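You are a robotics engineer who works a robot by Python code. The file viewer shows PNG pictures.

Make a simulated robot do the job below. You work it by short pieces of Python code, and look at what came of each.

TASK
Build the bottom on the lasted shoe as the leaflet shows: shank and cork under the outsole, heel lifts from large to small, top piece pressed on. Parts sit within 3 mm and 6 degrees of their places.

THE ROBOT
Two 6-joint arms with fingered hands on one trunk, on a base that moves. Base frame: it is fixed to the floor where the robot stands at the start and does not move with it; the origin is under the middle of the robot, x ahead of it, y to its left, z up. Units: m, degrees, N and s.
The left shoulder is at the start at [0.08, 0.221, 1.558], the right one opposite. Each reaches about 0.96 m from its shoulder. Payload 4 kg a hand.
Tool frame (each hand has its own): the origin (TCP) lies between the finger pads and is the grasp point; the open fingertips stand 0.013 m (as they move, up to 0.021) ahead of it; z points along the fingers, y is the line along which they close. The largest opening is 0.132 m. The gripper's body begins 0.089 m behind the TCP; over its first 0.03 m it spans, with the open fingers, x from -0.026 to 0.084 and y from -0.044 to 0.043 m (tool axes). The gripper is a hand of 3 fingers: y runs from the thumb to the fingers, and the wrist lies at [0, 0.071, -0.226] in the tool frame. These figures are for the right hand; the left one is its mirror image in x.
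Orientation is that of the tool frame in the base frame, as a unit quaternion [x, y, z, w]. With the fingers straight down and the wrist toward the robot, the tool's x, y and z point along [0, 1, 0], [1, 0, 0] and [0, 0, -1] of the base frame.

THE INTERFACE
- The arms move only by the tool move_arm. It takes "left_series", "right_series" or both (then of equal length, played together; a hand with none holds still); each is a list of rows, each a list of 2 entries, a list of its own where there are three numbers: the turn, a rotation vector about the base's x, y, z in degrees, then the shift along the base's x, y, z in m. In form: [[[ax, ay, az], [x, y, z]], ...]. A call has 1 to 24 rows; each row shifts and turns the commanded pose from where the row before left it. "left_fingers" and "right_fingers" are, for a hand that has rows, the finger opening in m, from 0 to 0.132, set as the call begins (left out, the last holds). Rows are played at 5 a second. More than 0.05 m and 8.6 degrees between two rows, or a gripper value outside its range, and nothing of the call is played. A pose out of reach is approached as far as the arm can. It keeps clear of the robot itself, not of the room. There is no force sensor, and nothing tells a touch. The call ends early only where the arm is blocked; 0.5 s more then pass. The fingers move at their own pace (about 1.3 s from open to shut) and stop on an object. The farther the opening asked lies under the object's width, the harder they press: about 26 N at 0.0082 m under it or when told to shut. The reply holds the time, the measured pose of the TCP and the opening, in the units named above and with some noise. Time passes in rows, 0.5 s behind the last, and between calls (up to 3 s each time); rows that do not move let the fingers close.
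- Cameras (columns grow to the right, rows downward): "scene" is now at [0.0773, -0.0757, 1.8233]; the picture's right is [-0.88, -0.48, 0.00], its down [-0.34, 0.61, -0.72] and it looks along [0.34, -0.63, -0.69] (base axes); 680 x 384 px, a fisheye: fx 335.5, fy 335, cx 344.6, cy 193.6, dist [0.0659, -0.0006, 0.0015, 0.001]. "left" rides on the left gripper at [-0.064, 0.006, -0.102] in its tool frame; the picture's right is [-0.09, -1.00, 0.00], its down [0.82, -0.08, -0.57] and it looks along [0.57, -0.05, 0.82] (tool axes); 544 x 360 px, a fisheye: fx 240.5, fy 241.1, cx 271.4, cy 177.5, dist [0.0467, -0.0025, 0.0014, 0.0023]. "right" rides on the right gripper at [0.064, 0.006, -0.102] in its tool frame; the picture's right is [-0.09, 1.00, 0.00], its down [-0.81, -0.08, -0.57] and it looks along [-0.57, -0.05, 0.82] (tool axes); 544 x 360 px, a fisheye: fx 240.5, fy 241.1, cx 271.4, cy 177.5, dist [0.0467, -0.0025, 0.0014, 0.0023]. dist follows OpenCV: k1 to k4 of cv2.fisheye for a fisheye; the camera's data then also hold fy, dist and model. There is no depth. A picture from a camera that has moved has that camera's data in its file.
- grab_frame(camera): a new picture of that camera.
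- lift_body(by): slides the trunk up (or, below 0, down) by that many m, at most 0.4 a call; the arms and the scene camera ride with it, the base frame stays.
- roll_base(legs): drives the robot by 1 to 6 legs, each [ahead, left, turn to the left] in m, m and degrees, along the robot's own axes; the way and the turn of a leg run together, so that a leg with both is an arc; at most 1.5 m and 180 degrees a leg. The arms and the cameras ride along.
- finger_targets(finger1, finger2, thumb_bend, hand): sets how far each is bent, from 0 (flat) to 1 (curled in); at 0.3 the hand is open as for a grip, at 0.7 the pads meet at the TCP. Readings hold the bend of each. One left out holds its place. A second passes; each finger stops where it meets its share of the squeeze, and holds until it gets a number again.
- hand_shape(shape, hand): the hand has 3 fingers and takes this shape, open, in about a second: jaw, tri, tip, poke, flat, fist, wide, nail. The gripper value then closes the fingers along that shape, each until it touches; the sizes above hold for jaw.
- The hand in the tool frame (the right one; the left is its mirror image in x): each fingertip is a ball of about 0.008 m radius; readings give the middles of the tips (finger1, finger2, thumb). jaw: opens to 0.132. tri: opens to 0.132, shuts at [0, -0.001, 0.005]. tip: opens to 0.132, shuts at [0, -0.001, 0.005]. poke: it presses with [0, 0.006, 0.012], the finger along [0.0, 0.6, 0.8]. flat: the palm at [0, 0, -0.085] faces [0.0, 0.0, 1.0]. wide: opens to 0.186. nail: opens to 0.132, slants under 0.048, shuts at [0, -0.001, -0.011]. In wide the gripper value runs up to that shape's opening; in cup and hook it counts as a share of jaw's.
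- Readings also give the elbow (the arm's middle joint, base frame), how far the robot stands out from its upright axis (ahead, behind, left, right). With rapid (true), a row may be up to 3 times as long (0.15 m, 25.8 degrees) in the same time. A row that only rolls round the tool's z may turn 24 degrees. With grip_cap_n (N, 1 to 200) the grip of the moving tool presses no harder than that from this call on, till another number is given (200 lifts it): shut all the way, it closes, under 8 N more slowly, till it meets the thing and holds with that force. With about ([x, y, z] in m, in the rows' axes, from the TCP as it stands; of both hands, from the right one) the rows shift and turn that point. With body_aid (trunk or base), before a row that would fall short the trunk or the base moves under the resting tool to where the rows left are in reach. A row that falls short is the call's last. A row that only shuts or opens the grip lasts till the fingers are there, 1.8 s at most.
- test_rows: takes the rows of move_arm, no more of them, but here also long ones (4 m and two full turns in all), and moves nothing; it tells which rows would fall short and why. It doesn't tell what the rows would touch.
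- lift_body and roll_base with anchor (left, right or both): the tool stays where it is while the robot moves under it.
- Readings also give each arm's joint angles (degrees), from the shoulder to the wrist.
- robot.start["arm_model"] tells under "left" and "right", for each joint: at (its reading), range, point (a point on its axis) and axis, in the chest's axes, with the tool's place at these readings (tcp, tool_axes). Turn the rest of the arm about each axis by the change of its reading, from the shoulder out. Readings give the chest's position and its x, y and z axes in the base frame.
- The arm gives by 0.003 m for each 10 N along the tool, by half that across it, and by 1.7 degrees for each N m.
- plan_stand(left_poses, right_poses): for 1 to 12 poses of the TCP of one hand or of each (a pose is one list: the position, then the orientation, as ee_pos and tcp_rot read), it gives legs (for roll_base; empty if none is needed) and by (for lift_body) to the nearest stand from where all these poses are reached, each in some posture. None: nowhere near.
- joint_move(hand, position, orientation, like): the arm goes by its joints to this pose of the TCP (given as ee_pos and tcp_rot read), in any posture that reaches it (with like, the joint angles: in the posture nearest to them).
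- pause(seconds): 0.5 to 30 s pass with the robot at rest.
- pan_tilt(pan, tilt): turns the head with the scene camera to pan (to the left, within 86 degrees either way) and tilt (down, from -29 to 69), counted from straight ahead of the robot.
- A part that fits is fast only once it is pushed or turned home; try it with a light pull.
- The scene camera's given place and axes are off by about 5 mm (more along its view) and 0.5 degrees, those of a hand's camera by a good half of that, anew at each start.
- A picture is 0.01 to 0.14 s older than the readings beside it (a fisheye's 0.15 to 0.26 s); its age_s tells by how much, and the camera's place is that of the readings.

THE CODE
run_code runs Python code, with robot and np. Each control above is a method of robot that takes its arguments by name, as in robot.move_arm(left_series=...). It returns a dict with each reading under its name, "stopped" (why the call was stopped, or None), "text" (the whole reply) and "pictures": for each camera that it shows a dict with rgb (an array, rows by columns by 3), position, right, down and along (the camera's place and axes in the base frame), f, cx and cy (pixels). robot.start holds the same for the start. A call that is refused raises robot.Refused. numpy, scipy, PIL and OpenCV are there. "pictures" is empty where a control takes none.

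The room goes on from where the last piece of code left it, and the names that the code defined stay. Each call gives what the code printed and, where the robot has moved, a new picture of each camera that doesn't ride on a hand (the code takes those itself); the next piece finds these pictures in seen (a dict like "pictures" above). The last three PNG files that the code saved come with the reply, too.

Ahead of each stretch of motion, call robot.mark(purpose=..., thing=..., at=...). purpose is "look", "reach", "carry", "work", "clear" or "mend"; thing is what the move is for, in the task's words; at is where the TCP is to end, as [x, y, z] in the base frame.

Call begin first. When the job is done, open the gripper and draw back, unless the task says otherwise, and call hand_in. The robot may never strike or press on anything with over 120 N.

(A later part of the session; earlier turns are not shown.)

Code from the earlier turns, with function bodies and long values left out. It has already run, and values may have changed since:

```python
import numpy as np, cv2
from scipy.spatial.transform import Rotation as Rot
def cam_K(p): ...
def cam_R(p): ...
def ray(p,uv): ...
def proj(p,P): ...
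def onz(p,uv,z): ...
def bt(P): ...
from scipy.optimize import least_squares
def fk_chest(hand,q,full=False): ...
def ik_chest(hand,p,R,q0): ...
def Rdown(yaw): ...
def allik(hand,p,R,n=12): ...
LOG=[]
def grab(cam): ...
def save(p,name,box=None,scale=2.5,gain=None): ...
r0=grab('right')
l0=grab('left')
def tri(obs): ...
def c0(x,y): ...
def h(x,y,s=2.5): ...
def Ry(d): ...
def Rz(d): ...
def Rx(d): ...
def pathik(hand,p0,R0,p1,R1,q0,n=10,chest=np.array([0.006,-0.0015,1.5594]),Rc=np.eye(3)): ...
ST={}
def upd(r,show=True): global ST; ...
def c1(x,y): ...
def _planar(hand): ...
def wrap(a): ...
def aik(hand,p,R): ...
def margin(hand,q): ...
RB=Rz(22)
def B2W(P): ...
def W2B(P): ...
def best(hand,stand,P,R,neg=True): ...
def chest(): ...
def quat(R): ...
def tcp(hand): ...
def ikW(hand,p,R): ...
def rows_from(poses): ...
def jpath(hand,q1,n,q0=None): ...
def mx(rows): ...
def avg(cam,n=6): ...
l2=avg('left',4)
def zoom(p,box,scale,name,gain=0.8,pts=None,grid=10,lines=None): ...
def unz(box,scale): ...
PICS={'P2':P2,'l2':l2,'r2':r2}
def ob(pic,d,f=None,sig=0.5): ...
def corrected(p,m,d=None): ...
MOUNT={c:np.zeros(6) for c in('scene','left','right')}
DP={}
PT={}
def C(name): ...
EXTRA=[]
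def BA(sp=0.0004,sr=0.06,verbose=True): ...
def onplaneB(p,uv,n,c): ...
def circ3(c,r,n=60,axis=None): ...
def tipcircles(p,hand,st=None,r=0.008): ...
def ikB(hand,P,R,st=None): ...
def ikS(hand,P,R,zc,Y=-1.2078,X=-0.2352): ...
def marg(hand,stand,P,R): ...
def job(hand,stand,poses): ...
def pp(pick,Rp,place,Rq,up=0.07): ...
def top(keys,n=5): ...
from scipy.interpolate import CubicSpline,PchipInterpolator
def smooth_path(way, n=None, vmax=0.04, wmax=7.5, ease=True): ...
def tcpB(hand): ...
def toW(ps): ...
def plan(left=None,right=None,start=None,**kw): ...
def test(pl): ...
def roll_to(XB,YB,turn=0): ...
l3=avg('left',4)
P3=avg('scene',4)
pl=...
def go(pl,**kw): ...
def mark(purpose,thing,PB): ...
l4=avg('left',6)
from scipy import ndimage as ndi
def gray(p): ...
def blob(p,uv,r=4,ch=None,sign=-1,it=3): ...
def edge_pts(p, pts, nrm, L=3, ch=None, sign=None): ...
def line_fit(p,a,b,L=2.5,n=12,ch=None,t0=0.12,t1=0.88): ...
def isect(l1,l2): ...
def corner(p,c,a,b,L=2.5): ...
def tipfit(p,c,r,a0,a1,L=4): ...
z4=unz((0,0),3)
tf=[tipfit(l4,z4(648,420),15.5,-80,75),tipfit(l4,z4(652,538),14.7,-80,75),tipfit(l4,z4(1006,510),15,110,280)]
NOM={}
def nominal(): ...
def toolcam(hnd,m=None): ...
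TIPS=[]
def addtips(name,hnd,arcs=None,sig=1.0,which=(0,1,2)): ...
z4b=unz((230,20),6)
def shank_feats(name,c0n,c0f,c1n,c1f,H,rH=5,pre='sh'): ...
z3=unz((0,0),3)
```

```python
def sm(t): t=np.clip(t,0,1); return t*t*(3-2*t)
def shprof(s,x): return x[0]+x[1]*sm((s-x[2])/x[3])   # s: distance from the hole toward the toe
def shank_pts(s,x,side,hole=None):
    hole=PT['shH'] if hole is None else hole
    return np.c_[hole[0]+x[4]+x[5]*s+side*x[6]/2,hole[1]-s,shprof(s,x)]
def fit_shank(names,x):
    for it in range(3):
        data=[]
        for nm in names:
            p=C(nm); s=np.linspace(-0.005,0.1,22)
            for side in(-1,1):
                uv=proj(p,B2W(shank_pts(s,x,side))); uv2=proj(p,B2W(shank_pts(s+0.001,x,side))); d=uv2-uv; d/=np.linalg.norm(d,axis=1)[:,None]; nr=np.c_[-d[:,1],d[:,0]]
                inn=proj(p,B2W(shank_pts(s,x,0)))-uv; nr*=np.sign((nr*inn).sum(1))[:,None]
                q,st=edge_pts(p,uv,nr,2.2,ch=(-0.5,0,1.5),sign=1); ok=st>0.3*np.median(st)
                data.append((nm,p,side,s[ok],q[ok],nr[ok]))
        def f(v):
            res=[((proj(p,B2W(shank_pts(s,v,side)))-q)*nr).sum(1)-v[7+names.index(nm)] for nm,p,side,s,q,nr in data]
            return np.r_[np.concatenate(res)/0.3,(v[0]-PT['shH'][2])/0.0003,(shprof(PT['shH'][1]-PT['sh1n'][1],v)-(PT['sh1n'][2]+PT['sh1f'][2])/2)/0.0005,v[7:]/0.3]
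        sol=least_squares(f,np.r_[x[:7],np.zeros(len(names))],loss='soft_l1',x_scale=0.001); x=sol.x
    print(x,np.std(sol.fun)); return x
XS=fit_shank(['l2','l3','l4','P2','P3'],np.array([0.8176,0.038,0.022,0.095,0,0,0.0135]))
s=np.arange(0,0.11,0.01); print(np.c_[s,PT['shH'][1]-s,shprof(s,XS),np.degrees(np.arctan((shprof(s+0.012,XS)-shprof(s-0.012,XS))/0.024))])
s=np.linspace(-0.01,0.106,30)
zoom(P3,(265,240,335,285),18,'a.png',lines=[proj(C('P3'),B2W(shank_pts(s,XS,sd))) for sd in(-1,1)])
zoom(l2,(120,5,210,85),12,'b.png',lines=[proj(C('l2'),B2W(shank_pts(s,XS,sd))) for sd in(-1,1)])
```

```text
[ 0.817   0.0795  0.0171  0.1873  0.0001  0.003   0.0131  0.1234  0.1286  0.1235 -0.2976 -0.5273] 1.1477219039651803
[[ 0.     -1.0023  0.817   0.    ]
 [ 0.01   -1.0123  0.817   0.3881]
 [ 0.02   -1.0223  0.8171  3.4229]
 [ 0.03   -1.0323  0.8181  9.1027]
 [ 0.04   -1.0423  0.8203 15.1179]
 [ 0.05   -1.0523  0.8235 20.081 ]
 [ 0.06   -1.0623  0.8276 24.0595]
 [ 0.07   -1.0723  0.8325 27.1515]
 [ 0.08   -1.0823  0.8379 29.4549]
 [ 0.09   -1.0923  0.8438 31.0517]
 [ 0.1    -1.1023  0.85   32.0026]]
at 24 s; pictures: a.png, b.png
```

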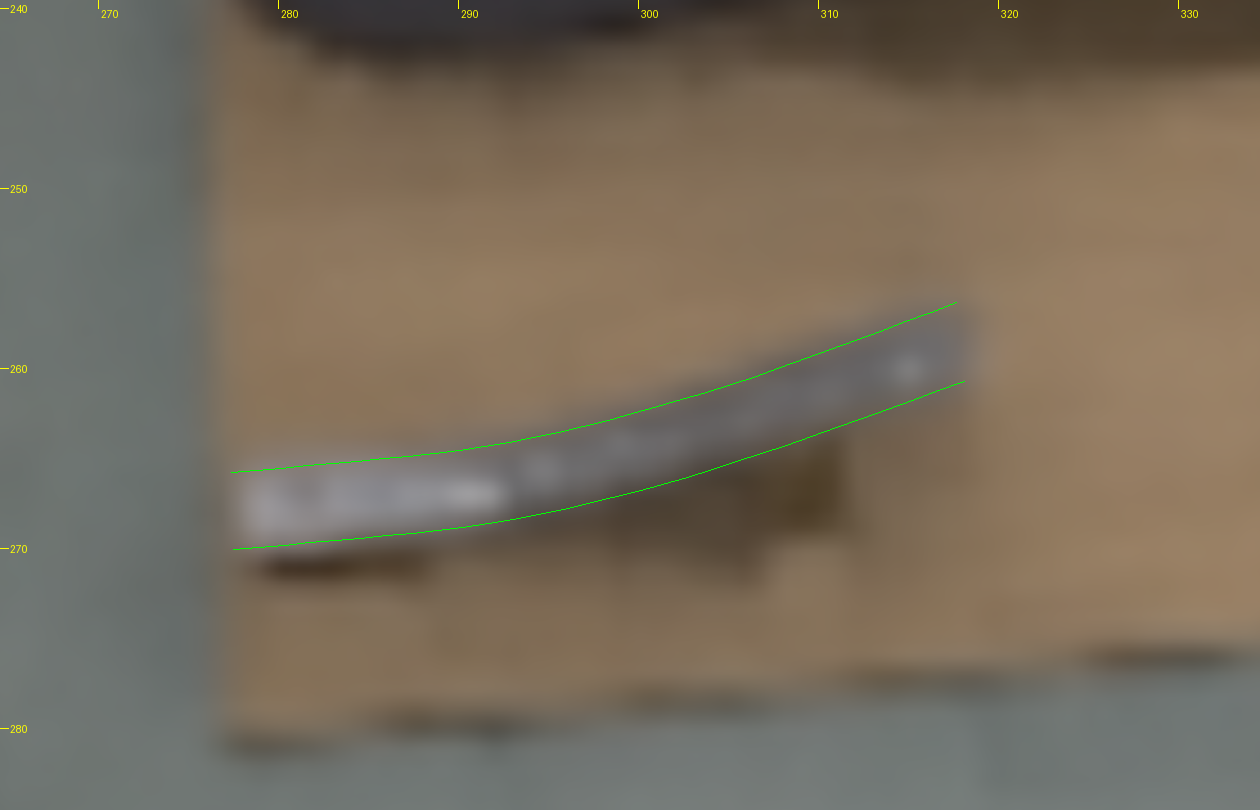

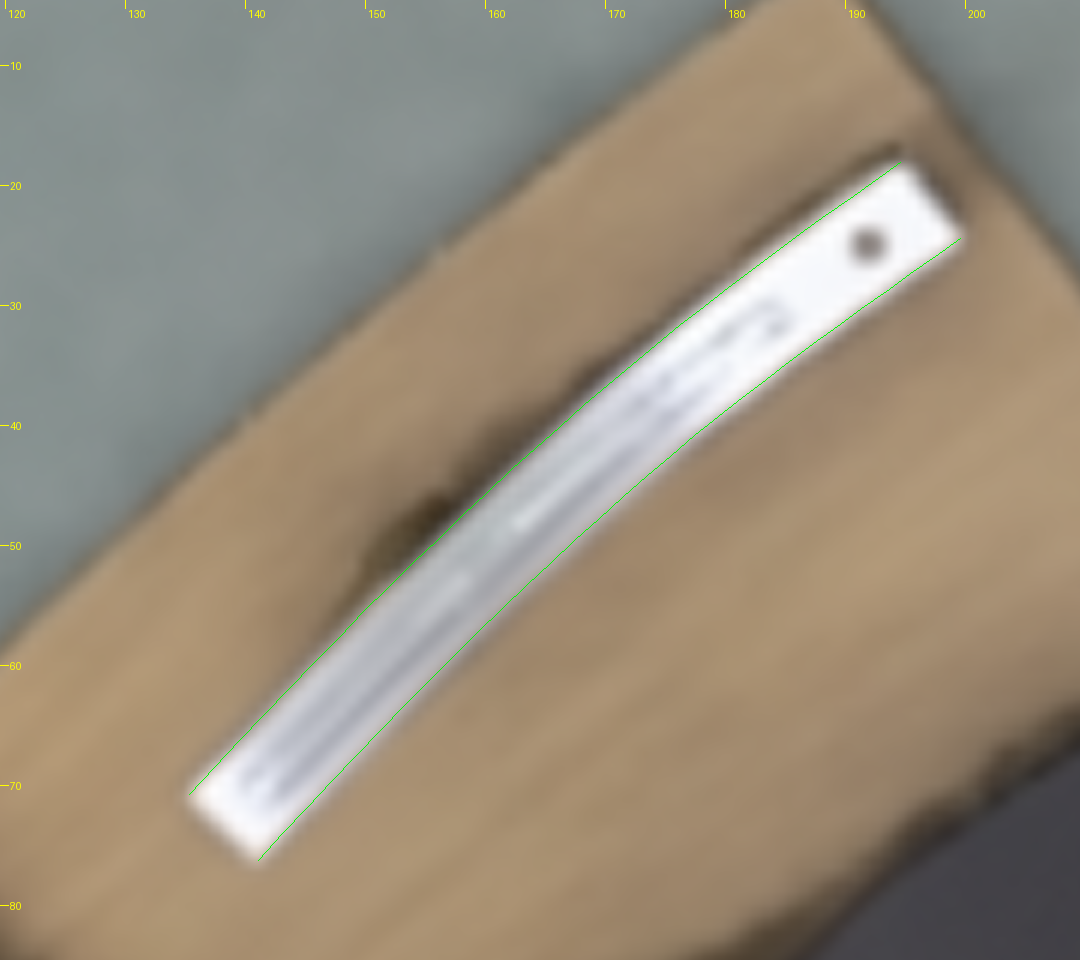

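```python
Rs=Rx(-20)@Rdown(180)
def grasp_tcp(mid,R,dz=0.0045): return np.array(mid)-dz*R[:,2]
gS=grasp_tcp([0.2705,-1.050,0.8225],Rs)
pl=plan(left=[(gS-0.026*Rs[:,2],Rs)],vmax=0.025)
r=go(pl,left_fingers=0.030)
l5=avg('left',6); PICS['l5']=l5
s=np.linspace(-0.01,0.106,30)
zoom(l5,(0,0,544,360),3,'a.png',grid=20,lines=tipcircles(C('l5'),'left')+[proj(C('l5'),B2W(shank_pts(s,XS,sd))) for sd in(-1,1)])
```

```text
left rows 4 max [0.562 0.027] min margin 7.2 end q [ -13.   -4.    0.  100.    8.  -53. -162.]
stopped: None | t 25.4 | base [0.2074, -1.106, 22.7] | chest [0.2106, -1.1088, 1.4401]
  left [0.6403, -0.8619, 0.8528] [0.819, -0.548, 0.144, 0.096] w 0.0294 q [-13.4, -4.7, 0.0, 101.3, 7.7, -53.2, -161.7]
  right [0.6462, -1.6809, 1.0999] [-0.003, 1.0, -0.002, 0.002] w 0.1321 q [72.4, 20.3, 0.0, 116.6, -25.1, -102.6, -153.1]
  B left [ 0.2708 -1.039   0.8528] [[-0.0125, 0.0236, 0.0056], [0.0119, 0.0227, 0.0062], [0.0009, -0.0242, 0.004]]
at 25 s; pictures: scene, a.png
```

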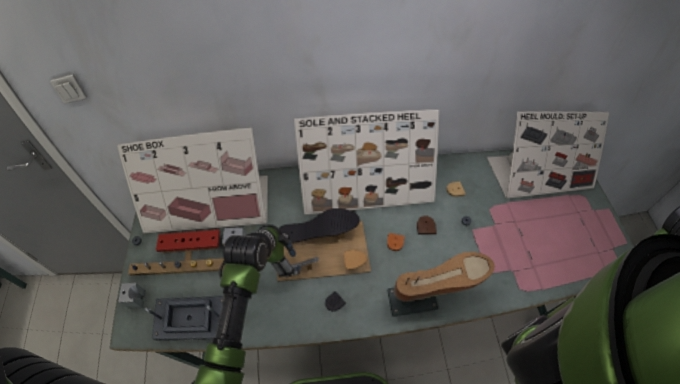

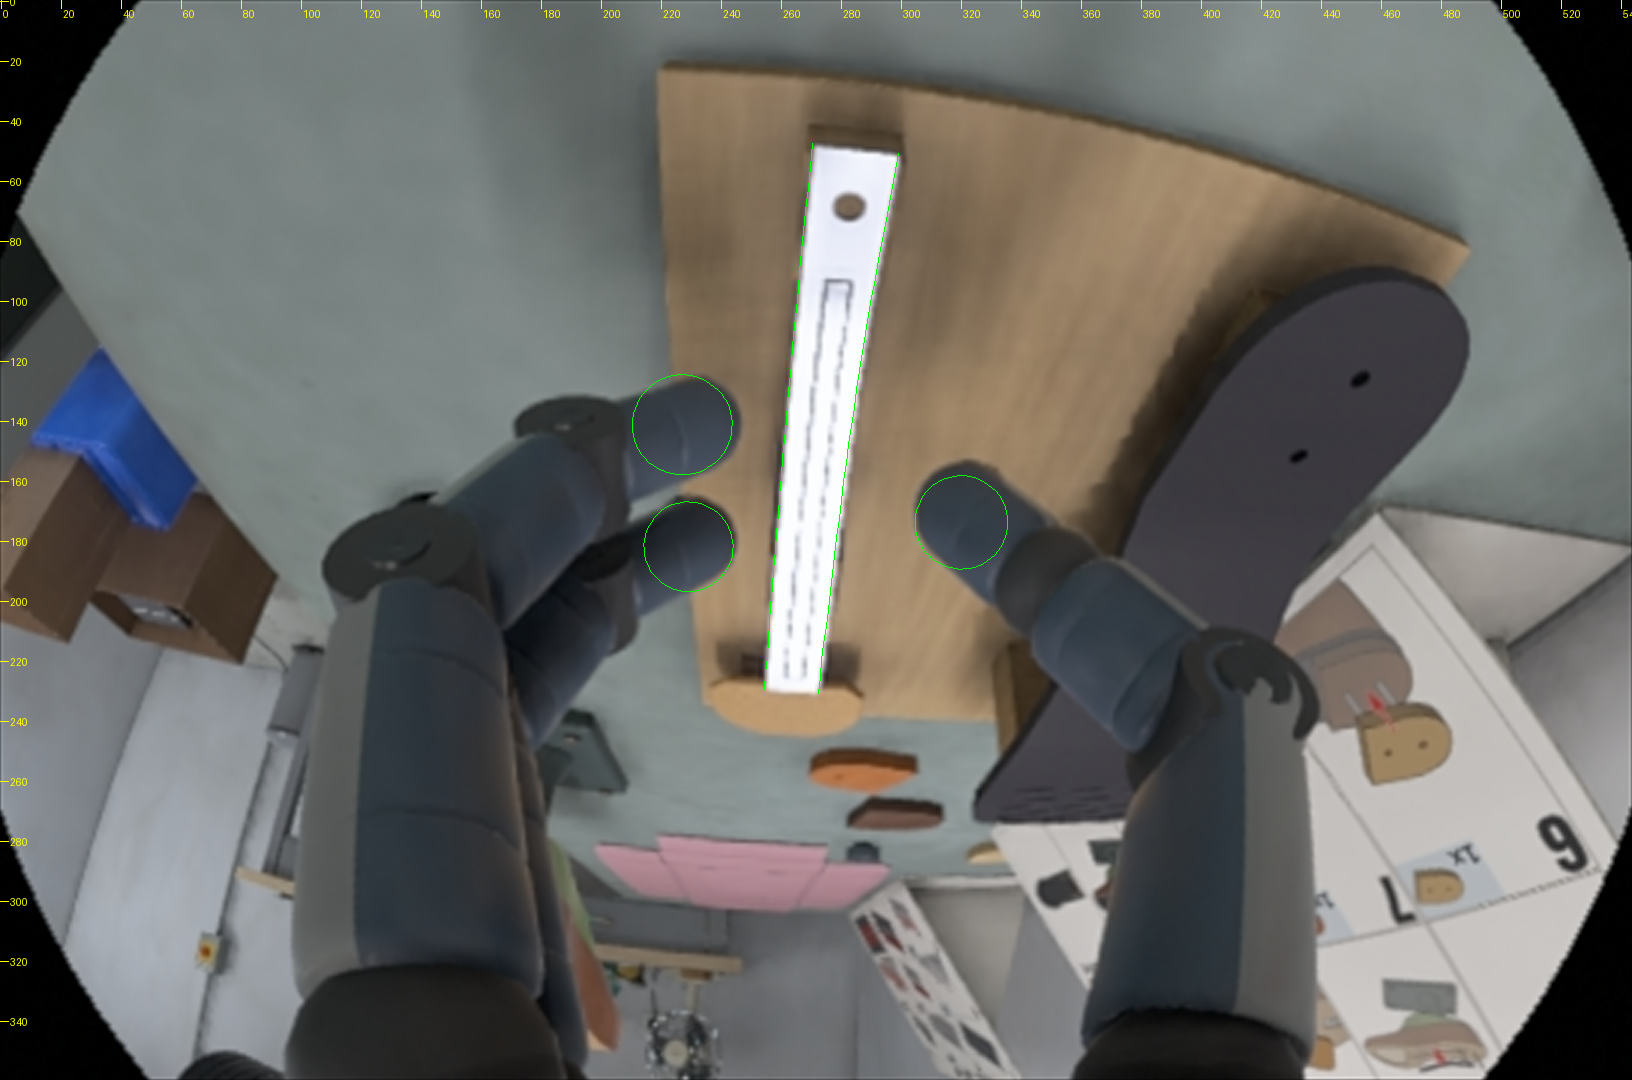

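```python
def pr(name,k): return proj(C(name),B2W(PT[k] if isinstance(k,str) else k))[0]
nominal()
print(shank_feats('l5',z4(812,145),z4(900,155),z4(765,688),z4(820,692),z4(849,206),rH=7.5))
ob('l5',dict(soH0=tuple(blob(l5,z4(1360,379),5))+(.4,),soH1=tuple(blob(l5,z4(1298,456),4.5))+(.4,)))
ob('l5',dict(trNL=(659,70,.7),trFL=(1470,246,1),lfBL=(1379,506,1),pink=(827,846,1)),z4)
addtips('l5','left',[(-70,75),(-70,75),(110,250)],sig=1.3)
BA(verbose=['shH','sh0n','sh0f','sh1n','sh1f','soH0','soH1','trNL','trNR'])
print({k:(np.round(v[:3]*1000,2).tolist(),np.degrees(v[3:]).round(2).tolist()) for k,v in DP.items()})
def width_profile(name,Xc,w=None):
    p=C(name); s=np.linspace(-0.008,0.103,38); E=[]
    for side in(-1,1):
        uv=proj(p,B2W(shank_pts(s,XS,side))); q,st=edge_pts(p,uv,np.array([-side*1.0,0.0]),2.5,ch=(0,0,1),sign=1); E.append(q)
    o=W2B(p['position']); dn=W2B(ray(p,E[0])); df=W2B(ray(p,E[1]))
    an=dn[:,0]/np.hypot(dn[:,1],dn[:,2]); af=df[:,0]/np.hypot(df[:,1],df[:,2])
    return s,o,(dn+df)/2,af-an
for nm in('l4','l5'):
    s,o,d,da=width_profile(nm,0); dyz=d[:,1:]/np.linalg.norm(d[:,1:],axis=1)[:,None]
    rng_=np.linalg.norm(shank_pts(s,XS,0)[:,1:]-o[1:],axis=1); w=(da*rng_)
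    w0=w[:8].mean(); P=o[1:]+dyz*(w0/da)[:,None]
    print(nm,w0); print(np.c_[P,shprof(PT['shH'][1]-P[:,0],XS)][::2].T)
```

```text
left 5 [-0.0633  0.0054 -0.1014] [0.0006 0.0006 0.0006] [0.0496 0.0712 0.0626]
right 3 [ 0.0636  0.0058 -0.1019] [0.0007 0.0006 0.0003] [0.0542 0.0132 0.0523]
{'sh0n': (np.float32(271.18097), np.float32(48.28509), 0.5), 'sh0f': (np.float32(299.51865), np.float32(51.272358), 0.5), 'sh1n': (np.float32(254.25444), np.float32(230.137), 0.5), 'sh1f': (np.float32(272.7754), np.float32(230.55142), 0.5), 'shH': (np.float64(282.653207962006), np.float64(68.72937027961616), 0.2)}
l5 0 [-0.0125  0.0236  0.0056] [230.1384 141.1217] [0.515  1.2565] 16.4 16.6
l5 1 [0.0119 0.0227 0.0062] [230.2489 179.8731] [-1.1997 -0.6024] 14.7 14.9
l5 2 [ 0.0009 -0.0242  0.004 ] [322.0511 170.9981] [-0.1118 -1.3855] 17.2 15.4
cost 67.83909146035343 dof 161
scene mm [5.7 3.2 8.2] deg [-0.29  0.37 -0.73] +- [3.8 3.7 2.7] [0.22 0.23 0.17]
left mm [-3.5 -3.1  1.7] deg [0.09 0.31 0.11] +- [0.4 0.3 0.7] [0.12 0.15 0.11]
right mm [1.9 1.  1.2] deg [-0.02  0.04  0.2 ] +- [2.2 1.9 1.9] [0.21 0.18 0.18]
sh0f    [ 0.2767 -0.9916  0.8189] +- [0.5 1.2 2.4] {'P2': 0.2, 'l2': 0.3, 'l4': 0.3, 'l5': 0.2}
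sh0n    [ 0.2638 -0.9919  0.8186] +- [0.4 1.1 2.3] {'P2': 0.2, 'l2': 0.3, 'l4': 0.2, 'l5': 0.1}
sh1f    [ 0.2773 -1.1091  0.8535] +- [0.5 1.3 1. ] {'P2': 0.7, 'l2': 0.4, 'l4': 0.1, 'l5': 0.0}
sh1n    [ 0.2637 -1.1082  0.8545] +- [0.5 1.2 0.9] {'P2': 0.4, 'l2': 0.1, 'l4': 0.0, 'l5': 0.0}
shH     [ 0.2703 -1.0022  0.8182] +- [0.4 0.9 1.6] {'l2': 0.0, 'l3': 0.3, 'l4': 0.1, 'l5': 0.0}
soH0    [ 0.3758 -1.0129  0.8261] +- [0.9 1.  1.2] {'l2': 0.1, 'l3': 0.6, 'l4': 0.2, 'l5': 0.2}
soH1    [ 0.3751 -1.0364  0.8267] +- [0.8 1.  1.1] {'P2': 0.3, 'l2': 0.1, 'l3': 0.2, 'l4': 0.1, 'l5': 0.1}
trNL    [ 0.2375 -0.9866  0.8036] +- [0.6 0.9 2. ] {'P2': 0.6, 'l2': 0.2, 'l3': 0.7, 'l4': 0.3, 'l5': 0.3, 'r2': 0.1, 'r3': 0.4}
trNR    [ 0.2381 -1.2515  0.8028] +- [1.  1.6 1.4] {'P2': 0.3, 'l2': 0.2, 'l3': 0.6, 'l4': 0.4, 'r2': 0.1, 'r3': 0.2}
{'P2': ([0.04, 0.02, 0.05], [-0.0, 0.01, -0.01]), 'l2': ([-0.02, 0.01, -0.02], [-0.01, -0.01, -0.01]), 'r2': ([-0.03, -0.33, -0.12], [0.05, -0.0, -0.01]), 'l3': ([0.45, -0.14, 0.01], [0.01, 0.05, 0.02]), 'l4': ([-0.11, 0.38, 0.35], [-0.01, 0.01, -0.01]), 'r3': ([0.06, 0.35, 0.15], [-0.05, 0.0, 0.02]), 'l5': ([-0.08, -0.07, -0.06], [0.0, -0.02, 0.01])}
l4 0.013160220954978397
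[[-0.9938 -1.0002 -1.0068 -1.0146 -1.0182 -1.0228 -1.0288 -1.0362 -1.0397 -1.0481 -1.0523 -1.0582 -1.0693 -1.0678 -1.0747 -1.0805 -1.09   -1.0909 -1.1006]
 [ 0.818   0.817   0.8159  0.8124  0.817   0.8195  0.8202  0.8189  0.8239  0.8222  0.8268  0.8292  0.826   0.8372  0.8393  0.8426  0.8428  0.8508  0.8513]
 [ 0.817   0.817   0.817   0.817   0.817   0.8171  0.8176  0.8188  0.8196  0.8221  0.8235  0.8259  0.831   0.8303  0.8338  0.8369  0.8425  0.843   0.849 ]]
l5 0.013157627409444596
[[-0.994  -1.0001 -1.0057 -1.0118 -1.0196 -1.0244 -1.0307 -1.0356 -1.0424 -1.0469 -1.0509 -1.0566 -1.0635 -1.0675 -1.075  -1.0815 -1.0911 -1.0971 -1.0965]
 [ 0.8175  0.8172  0.818   0.8176  0.8151  0.817   0.8172  0.8196  0.8201  0.8233  0.8273  0.8297  0.8316  0.8358  0.8377  0.8407  0.8421  0.8458  0.8526]
 [ 0.817   0.817   0.817   0.817   0.817   0.8172  0.8179  0.8187  0.8203  0.8217  0.823   0.8252  0.8282  0.8301  0.834   0.8375  0.8431  0.8468  0.8464]]
at 25 s; pictures: none, as the robot has not moved
```

```python
def stretch(p,lo,hi):
    q=dict(p); q['rgb']=np.clip((np.asarray(p['rgb'],float)-lo)/(hi-lo),0,1)*255; return q
zoom(stretch(l2,35,70),(125,50,250,165),9,'a.png',gain=1)
zoom(stretch(l4,35,70),(300,50,440,245),6,'b.png',gain=1)
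zoom(stretch(l5,40,85),(310,75,500,290),5.5,'c.png',gain=1)
```

```text
at 25 s; pictures: a.png, b.png, c.png
```

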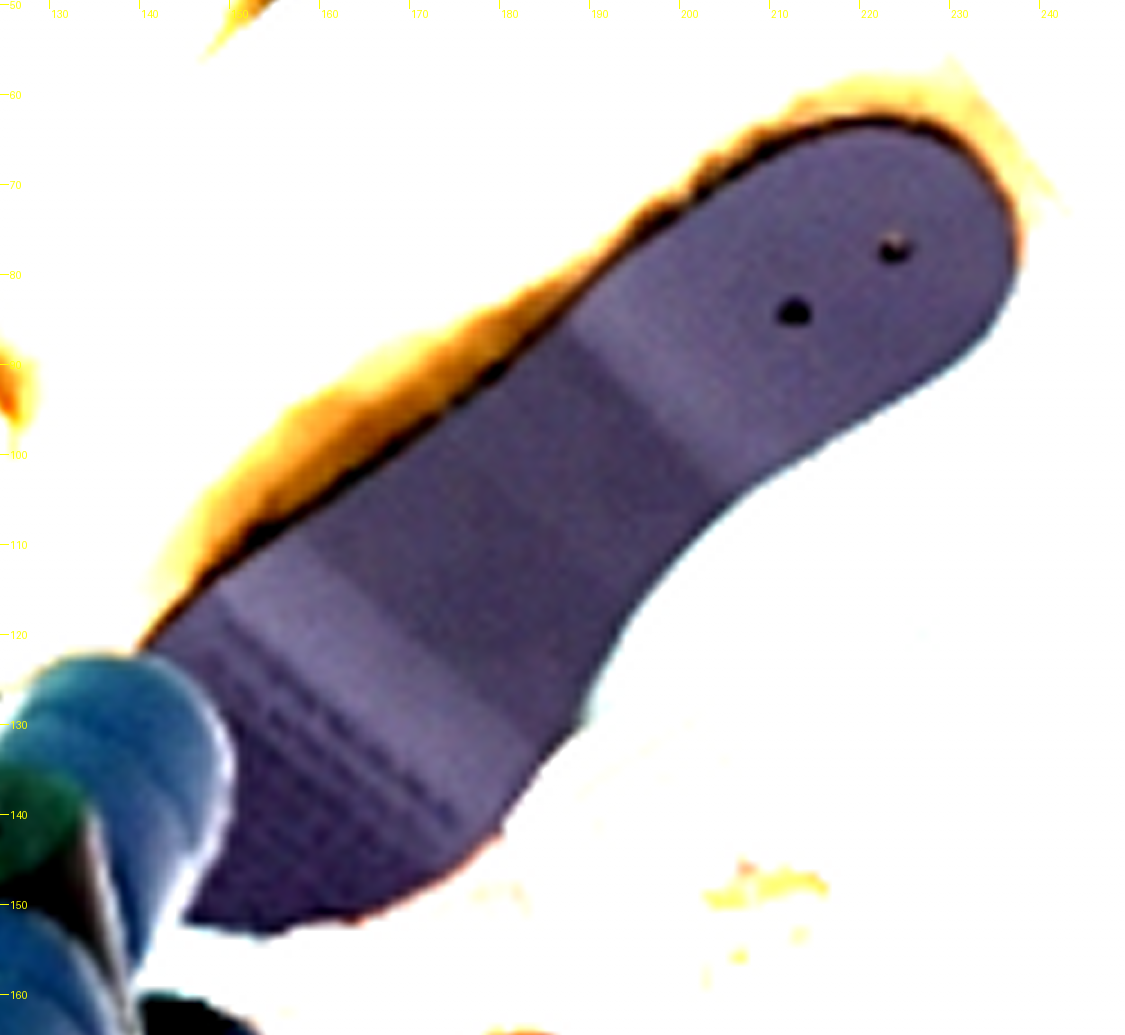

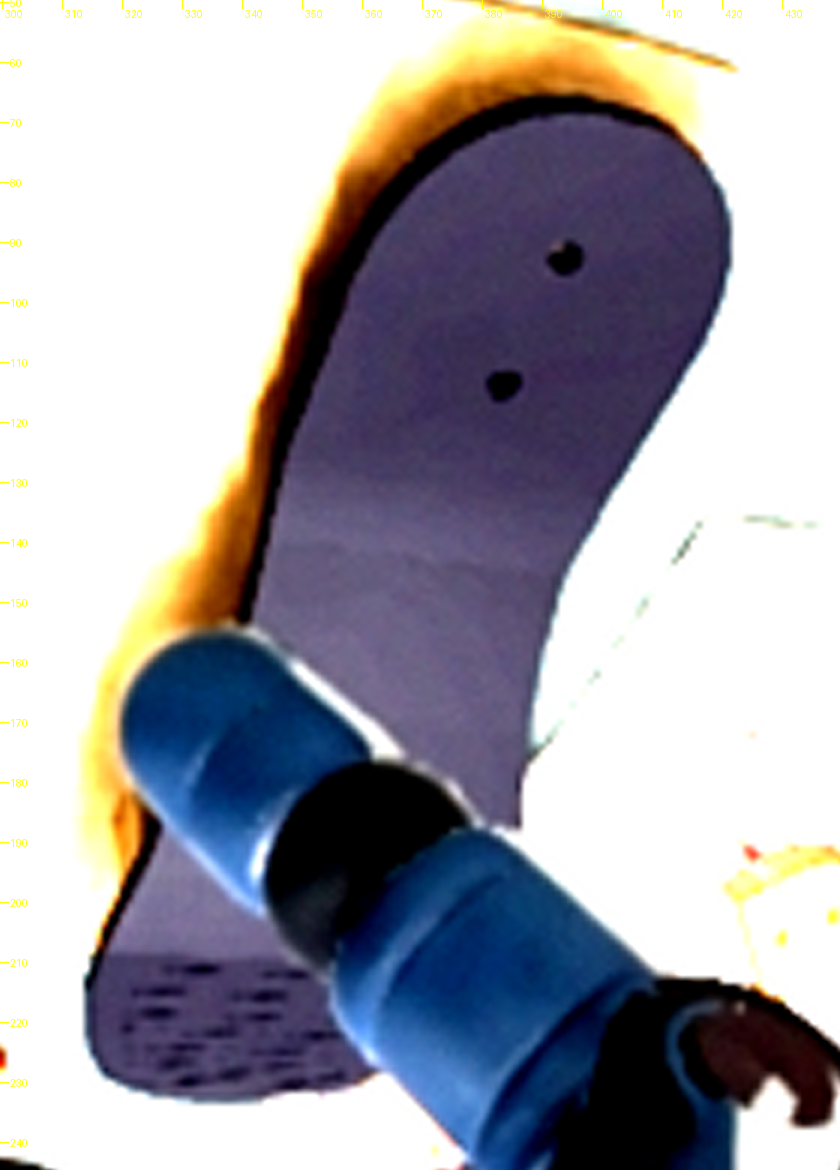

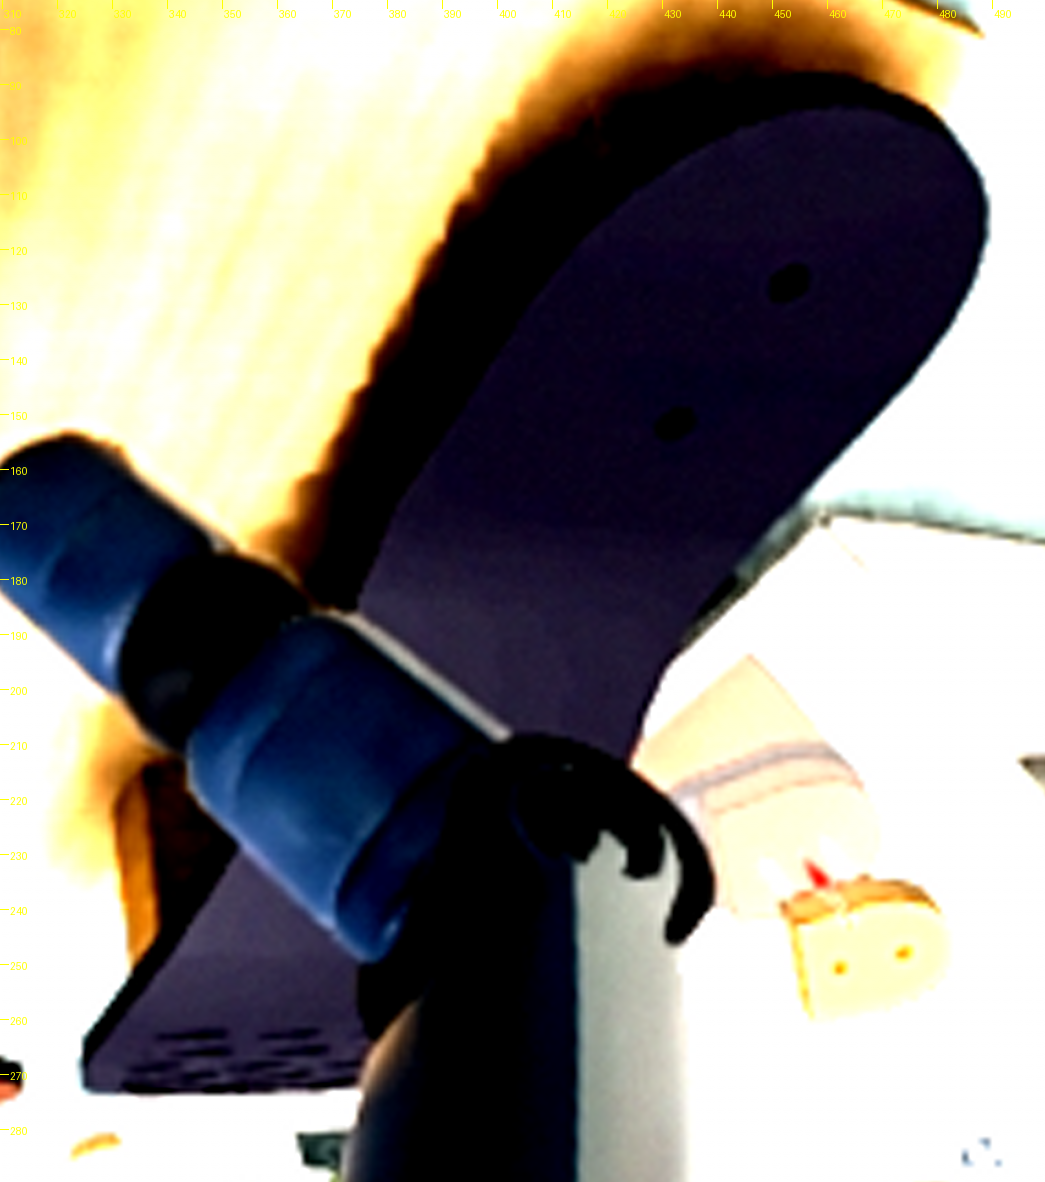

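```python
def trace(p,pts,L=2.5,step=1.0,ch=(1,1,1),sign=None,smooth=0):
    pts=np.array(pts,float); u=np.r_[0,np.cumsum(np.linalg.norm(np.diff(pts,axis=0),axis=1))]; f=CubicSpline(u,pts,bc_type='natural'); t=np.arange(0,u[-1],step)
    d=f(t,1); d/=np.linalg.norm(d,axis=1)[:,None]; q,st=edge_pts(p,f(t),np.c_[-d[:,1],d[:,0]],L,ch,sign)
    if smooth: q=np.c_[[ndi.gaussian_filter1d(q[:,i],smooth,mode='nearest') for i in(0,1)]].T
    return q
za=unz((125,50),9); zb=unz((300,50),6); zc=unz((310,75),5.5)
fe={'l2':trace(l2,[za(*a) for a in[(1018,260),(995,325),(940,378),(850,430),(760,478),(700,530),(650,592),(615,650),(590,705)]],smooth=1.5),
    'l4':trace(l4,[zb(*a) for a in[(731,240),(718,312),(680,385),(630,465),(580,545),(550,610),(535,680),(527,750),(521,815)]],smooth=1.5),
    'l5':trace(l5,[zc(*a) for a in[(988,220),(965,300),(910,378),(840,460),(770,535),(710,605),(665,670),(635,750)]],smooth=1.5)}
from scipy.interpolate import BSpline
def fit_edge(fe,Yr,x0):
    kn=np.linspace(Yr[0],Yr[1],8); Ys=np.linspace(Yr[0],Yr[1],400)
    from scipy.spatial import cKDTree
    def curve(x): return np.c_[CubicSpline(kn,x[:8])(Ys),Ys,x[8]+x[9]*sm((x[10]-Ys)/x[11])]
    def f(x):
        c=curve(x); res=[]
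        for nm,q in fe.items():
            uv=proj(C(nm),B2W(c)); _,i=cKDTree(uv).query(q); i=np.clip(i,1,398); d=uv[i+1]-uv[i-1]; d/=np.linalg.norm(d,axis=1)[:,None]
            res.append((d[:,0]*(q-uv[i])[:,1]-d[:,1]*(q-uv[i])[:,0])/0.2)
        return np.r_[np.concatenate(res),(x[8]-0.8265)/0.0002,np.diff(x[:8],2)/0.01,(x[9]-0.038)/0.0005]
    s=least_squares(f,x0,loss='soft_l1',x_scale=0.001); print(s.x,np.std(s.fun)*0.2); return s.x,curve(s.x)
xe,cv_=fit_edge(fe,(-1.135,-1.005),np.r_[[0.402]*8,0.8265,0.038,-1.055,0.09])
for s_ in np.arange(0.02,0.11,0.01): print(round(s_,3),round(xe[9]*sm((xe[10]-(PT['soH1'][1]-s_))/xe[11]),4))
zoom(l5,(310,75,500,290),5,'c.png',gain=0.6,lines=[proj(C('l5'),B2W(cv_))])
```

```text
[ 0.4085  0.4119  0.4064  0.4027  0.403   0.4047  0.4059  0.4014  0.8269  0.038  -1.0309  0.1628] 0.31961101084634314
0.02 0.0025
0.03 0.0046
0.04 0.0072
0.05 0.0102
0.06 0.0135
0.07 0.0169
0.08 0.0204
0.09 0.0239
0.1 0.0272
at 25 s; pictures: c.png
```

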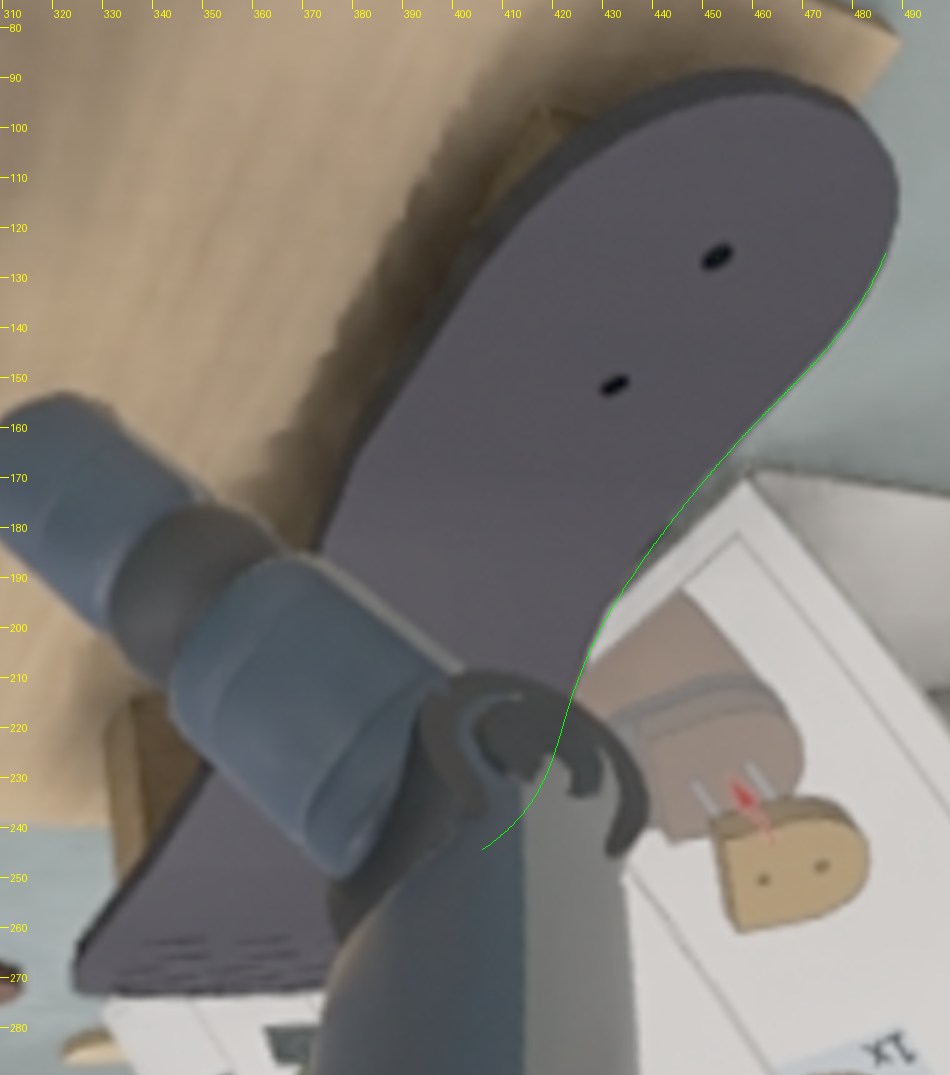

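```python
def ctcp(name,fit=True):
    p=PICS[name] if isinstance(name,str) else name; hnd=p['cam']
    q=C(name) if fit else corrected(p,MOUNT[hnd]); tc=toolcam(hnd)
    R=cam_R(q)@cam_R(tc).T; P=q['position']-R@tc['position']
    return W2B(P),RB.T@R
def eul(R,R0=None): return np.degrees(Rot.from_matrix(R@(Rdown(180) if R0 is None else R0).T).as_rotvec()).round(2)
for nm in('l4','l5'):
    st=PICS[nm]['st']; print(nm,ctcp(nm,False)[0],ctcp(nm)[0],W2B(st['left_ee_pos']),eul(ctcp(nm)[1]),eul(RB.T@Rot.from_quat(st['left_tcp_rot']).as_matrix()))
Rs=Rx(-23)@Rdown(180); gS=grasp_tcp([0.2704,-1.050,0.8252],Rs,0.005); print(gS)
pl=plan(left=[(gS,Rs)],start={'left':ctcp('l5')},vmax=0.01)
```

```text
l4 [ 0.2736 -1.0095  0.9254] [ 0.2736 -1.01    0.9255] [ 0.2735 -1.0102  0.9258] [-18.29   0.05  -0.04] [-18.32  -0.    -0.12]
l5 [ 0.2719 -1.0388  0.852 ] [ 0.2718 -1.0387  0.8519] [ 0.2708 -1.039   0.8528] [-19.84  -0.11   0.4 ] [-19.92  -0.11   0.42]
[ 0.2704 -1.048   0.8298]
left rows 3 max [1.063 0.008] min margin 8.3 end q [ -13.   -4.    0.   96.   12.  -48. -164.]
at 25 s; pictures: none, as the robot has not moved
```

```python
r=go(pl)
l6=avg('left',6); PICS['l6']=l6
s=np.linspace(-0.01,0.106,30)
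print(ctcp('l6',False)[0],eul(ctcp('l6',False)[1]))
zoom(l6,(150,20,400,290),4.5,'a.png',grid=20,lines=tipcircles(C('l6'),'left')+[proj(C('l6'),B2W(shank_pts(s,XS,sd))) for sd in(-1,1)])
```

```text
stopped: None | t 26.4 | base [0.2074, -1.106, 22.7] | chest [0.2105, -1.1088, 1.4401]
  left [0.6425, -0.8696, 0.8299] [0.812, -0.55, 0.163, 0.11] w 0.0294 q [-13.0, -4.8, 0.0, 97.0, 12.0, -48.2, -163.8]
  right [0.6462, -1.6809, 1.0999] [-0.003, 1.0, -0.002, 0.002] w 0.1321 q [72.4, 20.3, 0.0, 116.6, -25.1, -102.6, -153.1]
  B left [ 0.27   -1.047   0.8299] [[-0.0125, 0.0236, 0.0056], [0.0119, 0.0227, 0.0062], [0.0009, -0.0242, 0.004]]
[ 0.2682 -1.0489  0.8295] [-22.87  -0.06  -0.2 ]
at 26 s; pictures: scene, a.png
```

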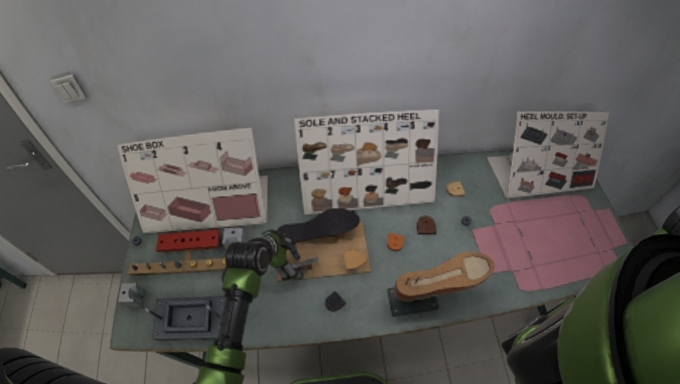

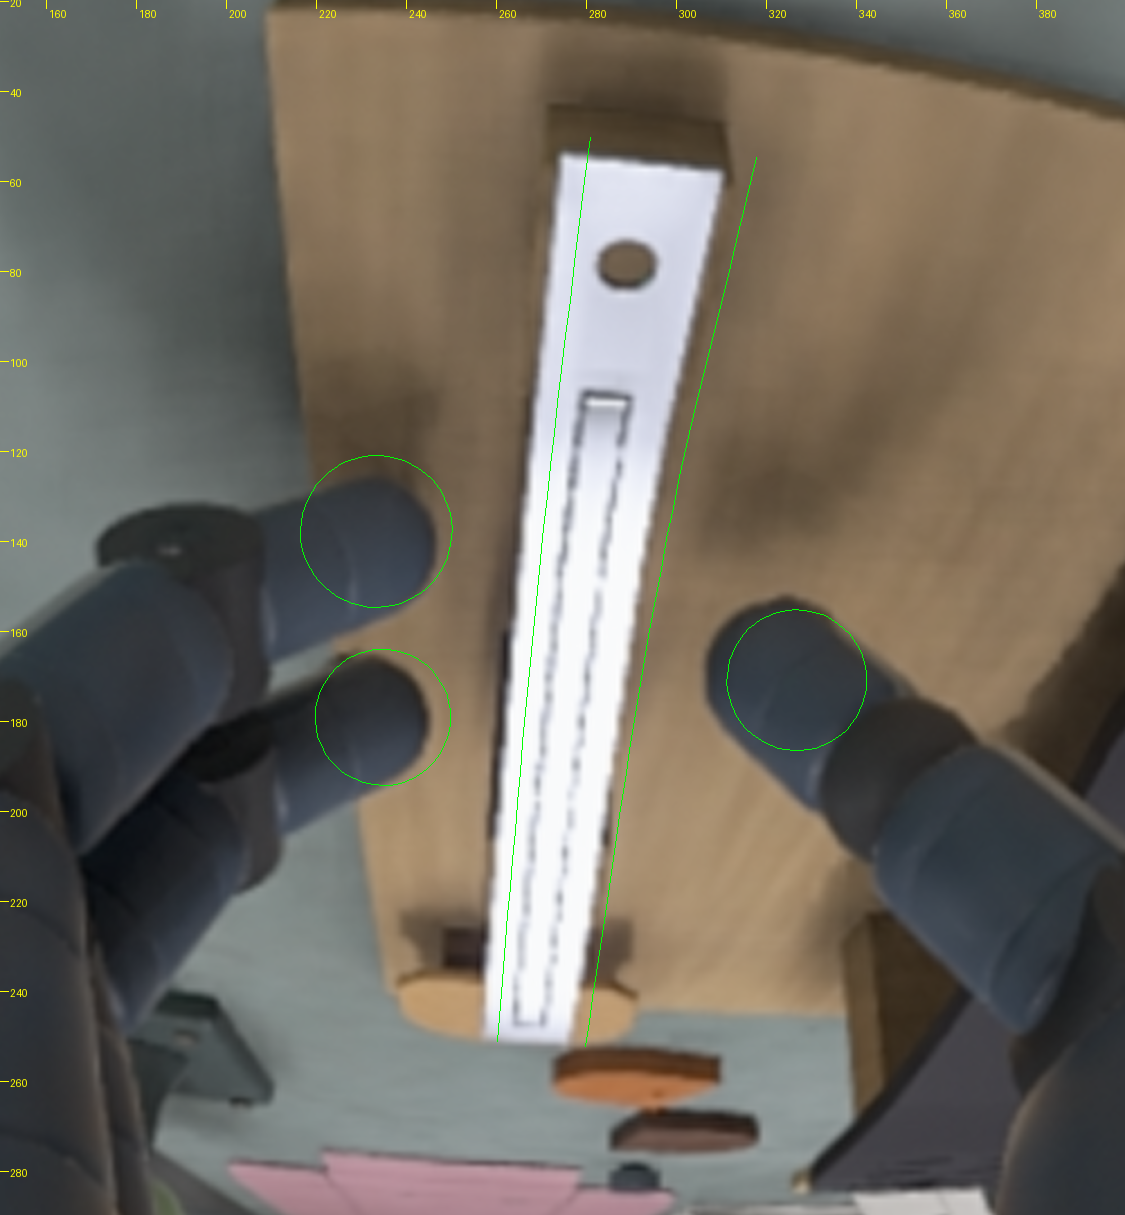

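```python
ZERO=[[[0,0,0],[0,0,0]]]
r=go(dict(left_series=ZERO),left_fingers=0.0,grip_cap_n=9)
l7=avg('left',6); PICS['l7']=l7
print(ST['left_bend'])
zoom(l7,(150,20,400,290),4.5,'a.png',grid=20)
```

```text
stopped: None | t 28.0 | base [0.2074, -1.106, 22.7] | chest [0.2106, -1.1088, 1.4401]
  left [0.6423, -0.8696, 0.8296] [0.812, -0.55, 0.163, 0.11] w 0.0044 q [-13.1, -4.8, 0.0, 96.9, 12.0, -48.1, -163.7]
  right [0.6463, -1.6809, 1.0998] [-0.003, 1.0, -0.002, 0.002] w 0.1321 q [72.4, 20.3, 0.0, 116.6, -25.1, -102.6, -153.1]
  B left [ 0.2698 -1.0469  0.8296] [[-0.0124, 0.0064, 0.0029], [0.0126, 0.0051, 0.0037], [-0.0006, -0.004, 0.0011]]
[0.72, 0.72, 0.76]
at 28 s; pictures: scene, a.png
```

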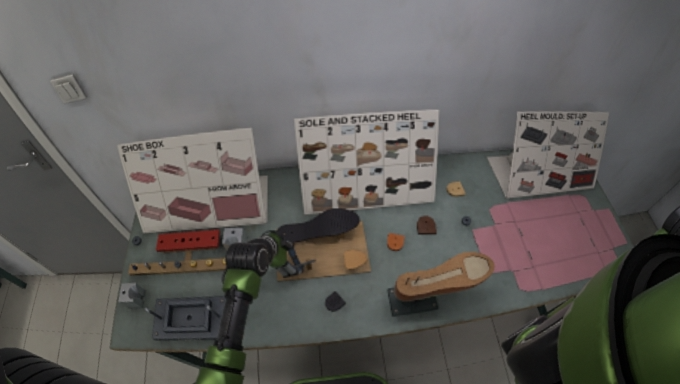

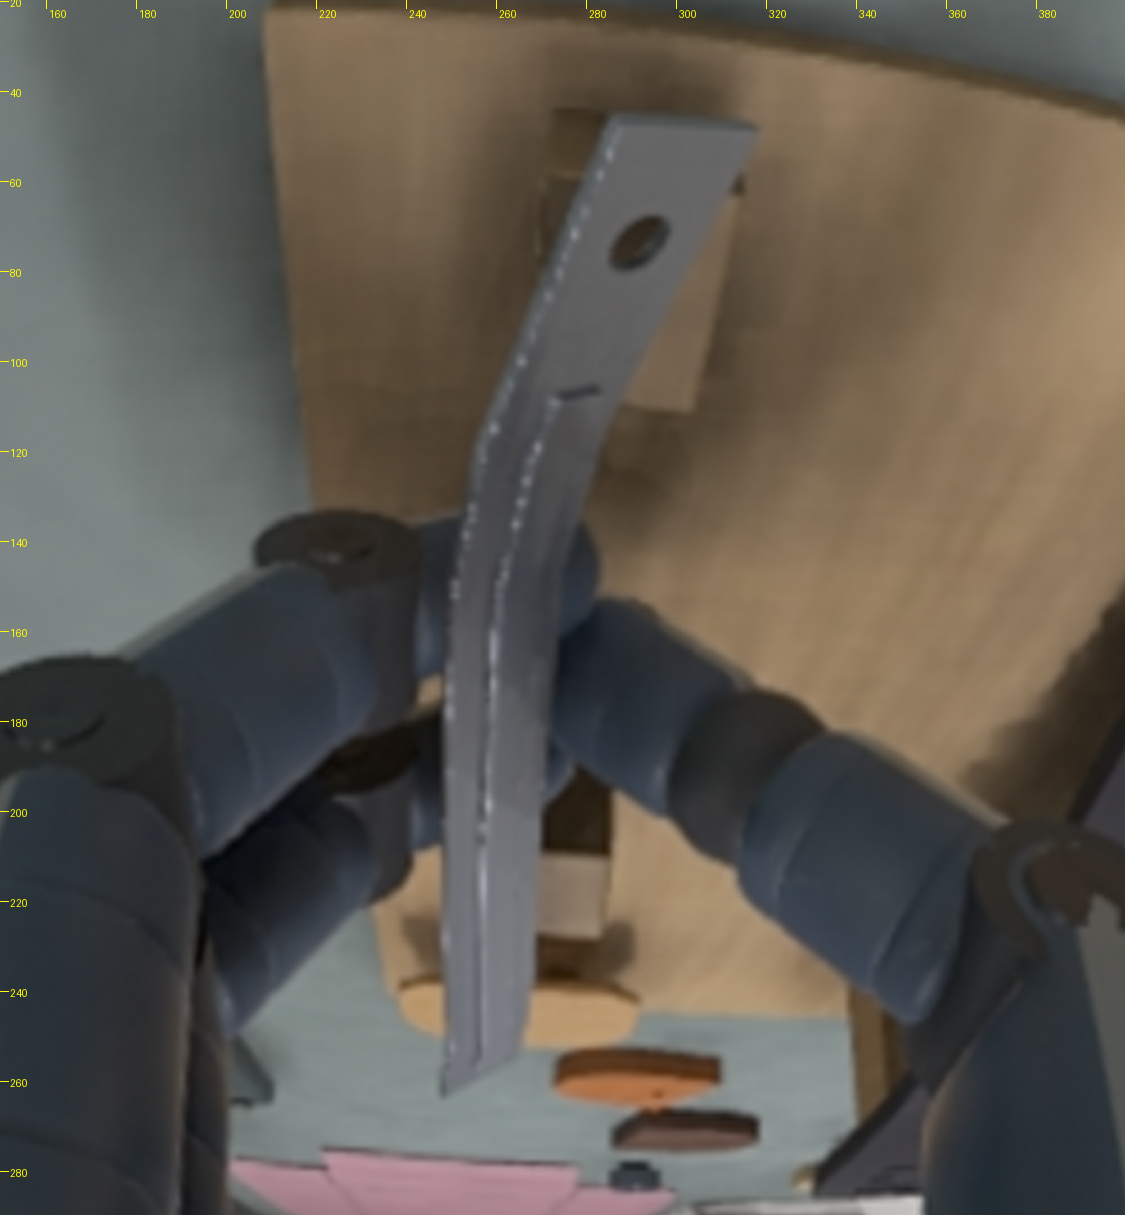

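```python
P7=avg('scene',4); PICS['P7']=P7
# priors of hand pictures: blend of camera pose and tool reading
def blend(p,w=0.65):
    if 'raw' not in p: p['raw']=(p['position'].copy(),cam_R(p).copy())
    hnd=p['cam']; P=np.array(p['st'][hnd+'_ee_pos']); R=Rot.from_quat(p['st'][hnd+'_tcp_rot']).as_matrix(); t,Rc=NOM[hnd]
    p['position']=(1-w)*p['raw'][0]+w*(P+R@t)
    Rm=Rot.from_matrix(np.array([p['raw'][1],R@Rc])).mean().as_matrix(); p['right'],p['down'],p['along']=Rm.T
def nominal():
    for hnd in('left','right'):
        T=[];Rr_=[];seenk=set()
        for cam,p in LOG:
            if cam==hnd and 'st' in p:
                pos,Rc=p.get('raw',(p['position'],cam_R(p))); key=tuple(np.round(pos,3))
                if key in seenk: continue
                seenk.add(key); P=np.array(p['st'][hnd+'_ee_pos']); R=Rot.from_quat(p['st'][hnd+'_tcp_rot']).as_matrix()
                T.append(R.T@(pos-P)); Rr_.append(R.T@Rc)
        m=Rot.from_matrix(np.array(Rr_)).mean(); print(hnd,len(T),np.mean(T,0),np.std(T,0)); print(np.array(T).T)
nominal()
z6=unz((150,20),4.5)
print(shank_feats('l6',z6(561,152),z6(725,171),z6(484,1040),z6(567,1044),z6(627,264),rH=9))
ob('l6',dict(trNL=(266,12,1),pink=(580,1166,1.5)),z6)
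for k,p in PICS.items():
    if p['cam']!='scene': blend(p)
BA(verbose=['shH','sh0n','sh0f','sh1n','sh1f','soH0','soH1','trNL','trNR'])
print({k:(np.round(v[:3]*1000,2).tolist(),np.degrees(v[3:]).round(2).tolist()) for k,v in DP.items()})
zoom(l7,(230,30,330,150),10,'a.png',gain=0.6);zoom(l7,(220,150,320,275),10,'b.png',gain=0.6); zoom(P7,(260,225,340,295),14,'c.png',gain=0.7)
```

```text
left 6 [-0.063   0.0057 -0.1012] [0.0007 0.0009 0.0008]
[[-0.0631 -0.0633 -0.0622 -0.064  -0.0636 -0.0619]
 [ 0.0058  0.0057  0.0057  0.0052  0.0043  0.0072]
 [-0.1011 -0.1026 -0.1013 -0.1014 -0.1008 -0.1001]]
right 3 [ 0.0636  0.0058 -0.1019] [0.0007 0.0006 0.0003]
[[ 0.0628  0.0635  0.0644]
 [ 0.005   0.0062  0.0062]
 [-0.1022 -0.1014 -0.1021]]
{'sh0n': (np.float32(274.59882), np.float32(54.17295), 0.5), 'sh0f': (np.float32(310.24716), np.float32(57.675014), 0.5), 'sh1n': (np.float32(256.94617), np.float32(250.56499), 0.5), 'sh1f': (np.float32(275.917), np.float32(251.57259), 0.5), 'shH': (np.float64(288.8062525022574), np.float64(78.6885675587879), 0.2)}
cost 73.88023278280926 dof 175
scene mm [5.9 3.1 7.7] deg [-0.32  0.4  -0.75] +- [3.8 3.7 2.7] [0.22 0.23 0.17]
left mm [-3.3 -3.2  1.6] deg [ 0.07  0.21 -0.02] +- [0.4 0.3 0.7] [0.11 0.14 0.11]
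right mm [1.9 0.6 0.3] deg [ 0.03 -0.    0.2 ] +- [2.2 1.9 1.8] [0.2  0.18 0.17]
sh0f    [ 0.276  -0.9925  0.8177] +- [0.5 1.  1.9] {'P2': 0.1, 'l2': 0.4, 'l4': 0.4, 'l5': 0.1, 'l6': 0.3}
sh0n    [ 0.2632 -0.9925  0.8182] +- [0.4 1.  1.9] {'P2': 0.3, 'l2': 0.3, 'l4': 0.1, 'l5': 0.2, 'l6': 0.1}
sh1f    [ 0.2765 -1.1095  0.8536] +- [0.5 1.1 0.8] {'P2': 0.7, 'l2': 0.4, 'l4': 0.1, 'l5': 0.2, 'l6': 0.3}
sh1n    [ 0.2632 -1.1093  0.854 ] +- [0.5 1.1 0.8] {'P2': 0.4, 'l2': 0.3, 'l4': 0.2, 'l5': 0.6, 'l6': 0.6}
shH     [ 0.2697 -1.003   0.8172] +- [0.4 0.9 1.3] {'l2': 0.1, 'l3': 0.3, 'l4': 0.1, 'l5': 0.0, 'l6': 0.0}
soH0    [ 0.3751 -1.0133  0.8259] +- [0.9 1.  1.1] {'l2': 0.1, 'l3': 0.6, 'l4': 0.2, 'l5': 0.2}
soH1    [ 0.3745 -1.0368  0.8265] +- [0.7 1.  1. ] {'P2': 0.2, 'l2': 0.1, 'l3': 0.3, 'l4': 0.1, 'l5': 0.2}
trNL    [ 0.2368 -0.9872  0.8036] +- [0.5 0.9 1.8] {'P2': 0.6, 'l2': 0.2, 'l3': 0.7, 'l4': 0.4, 'l5': 0.1, 'l6': 1.0, 'r2': 0.1, 'r3': 0.3}
trNR    [ 0.2373 -1.2522  0.803 ] +- [1.  1.5 1.4] {'P2': 0.2, 'l2': 0.3, 'l3': 0.5, 'l4': 0.4, 'r2': 0.1, 'r3': 0.3}
{'P2': ([0.04, 0.02, 0.05], [-0.0, 0.01, -0.01]), 'l2': ([-0.15, 0.08, -0.14], [-0.01, -0.04, -0.03]), 'r2': ([-0.07, -0.25, -0.04], [0.03, -0.01, -0.01]), 'l3': ([0.52, -0.14, 0.13], [0.0, 0.07, 0.03]), 'l4': ([-0.37, 0.18, 0.3], [-0.0, -0.0, -0.03]), 'r3': ([0.11, 0.26, 0.04], [-0.03, 0.01, 0.02]), 'l5': ([-0.02, -0.27, 0.32], [0.02, -0.02, 0.02]), 'l6': ([0.22, 0.34, -0.36], [-0.02, 0.01, 0.0])}
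at 28 s; pictures: a.png, b.png, c.png
```

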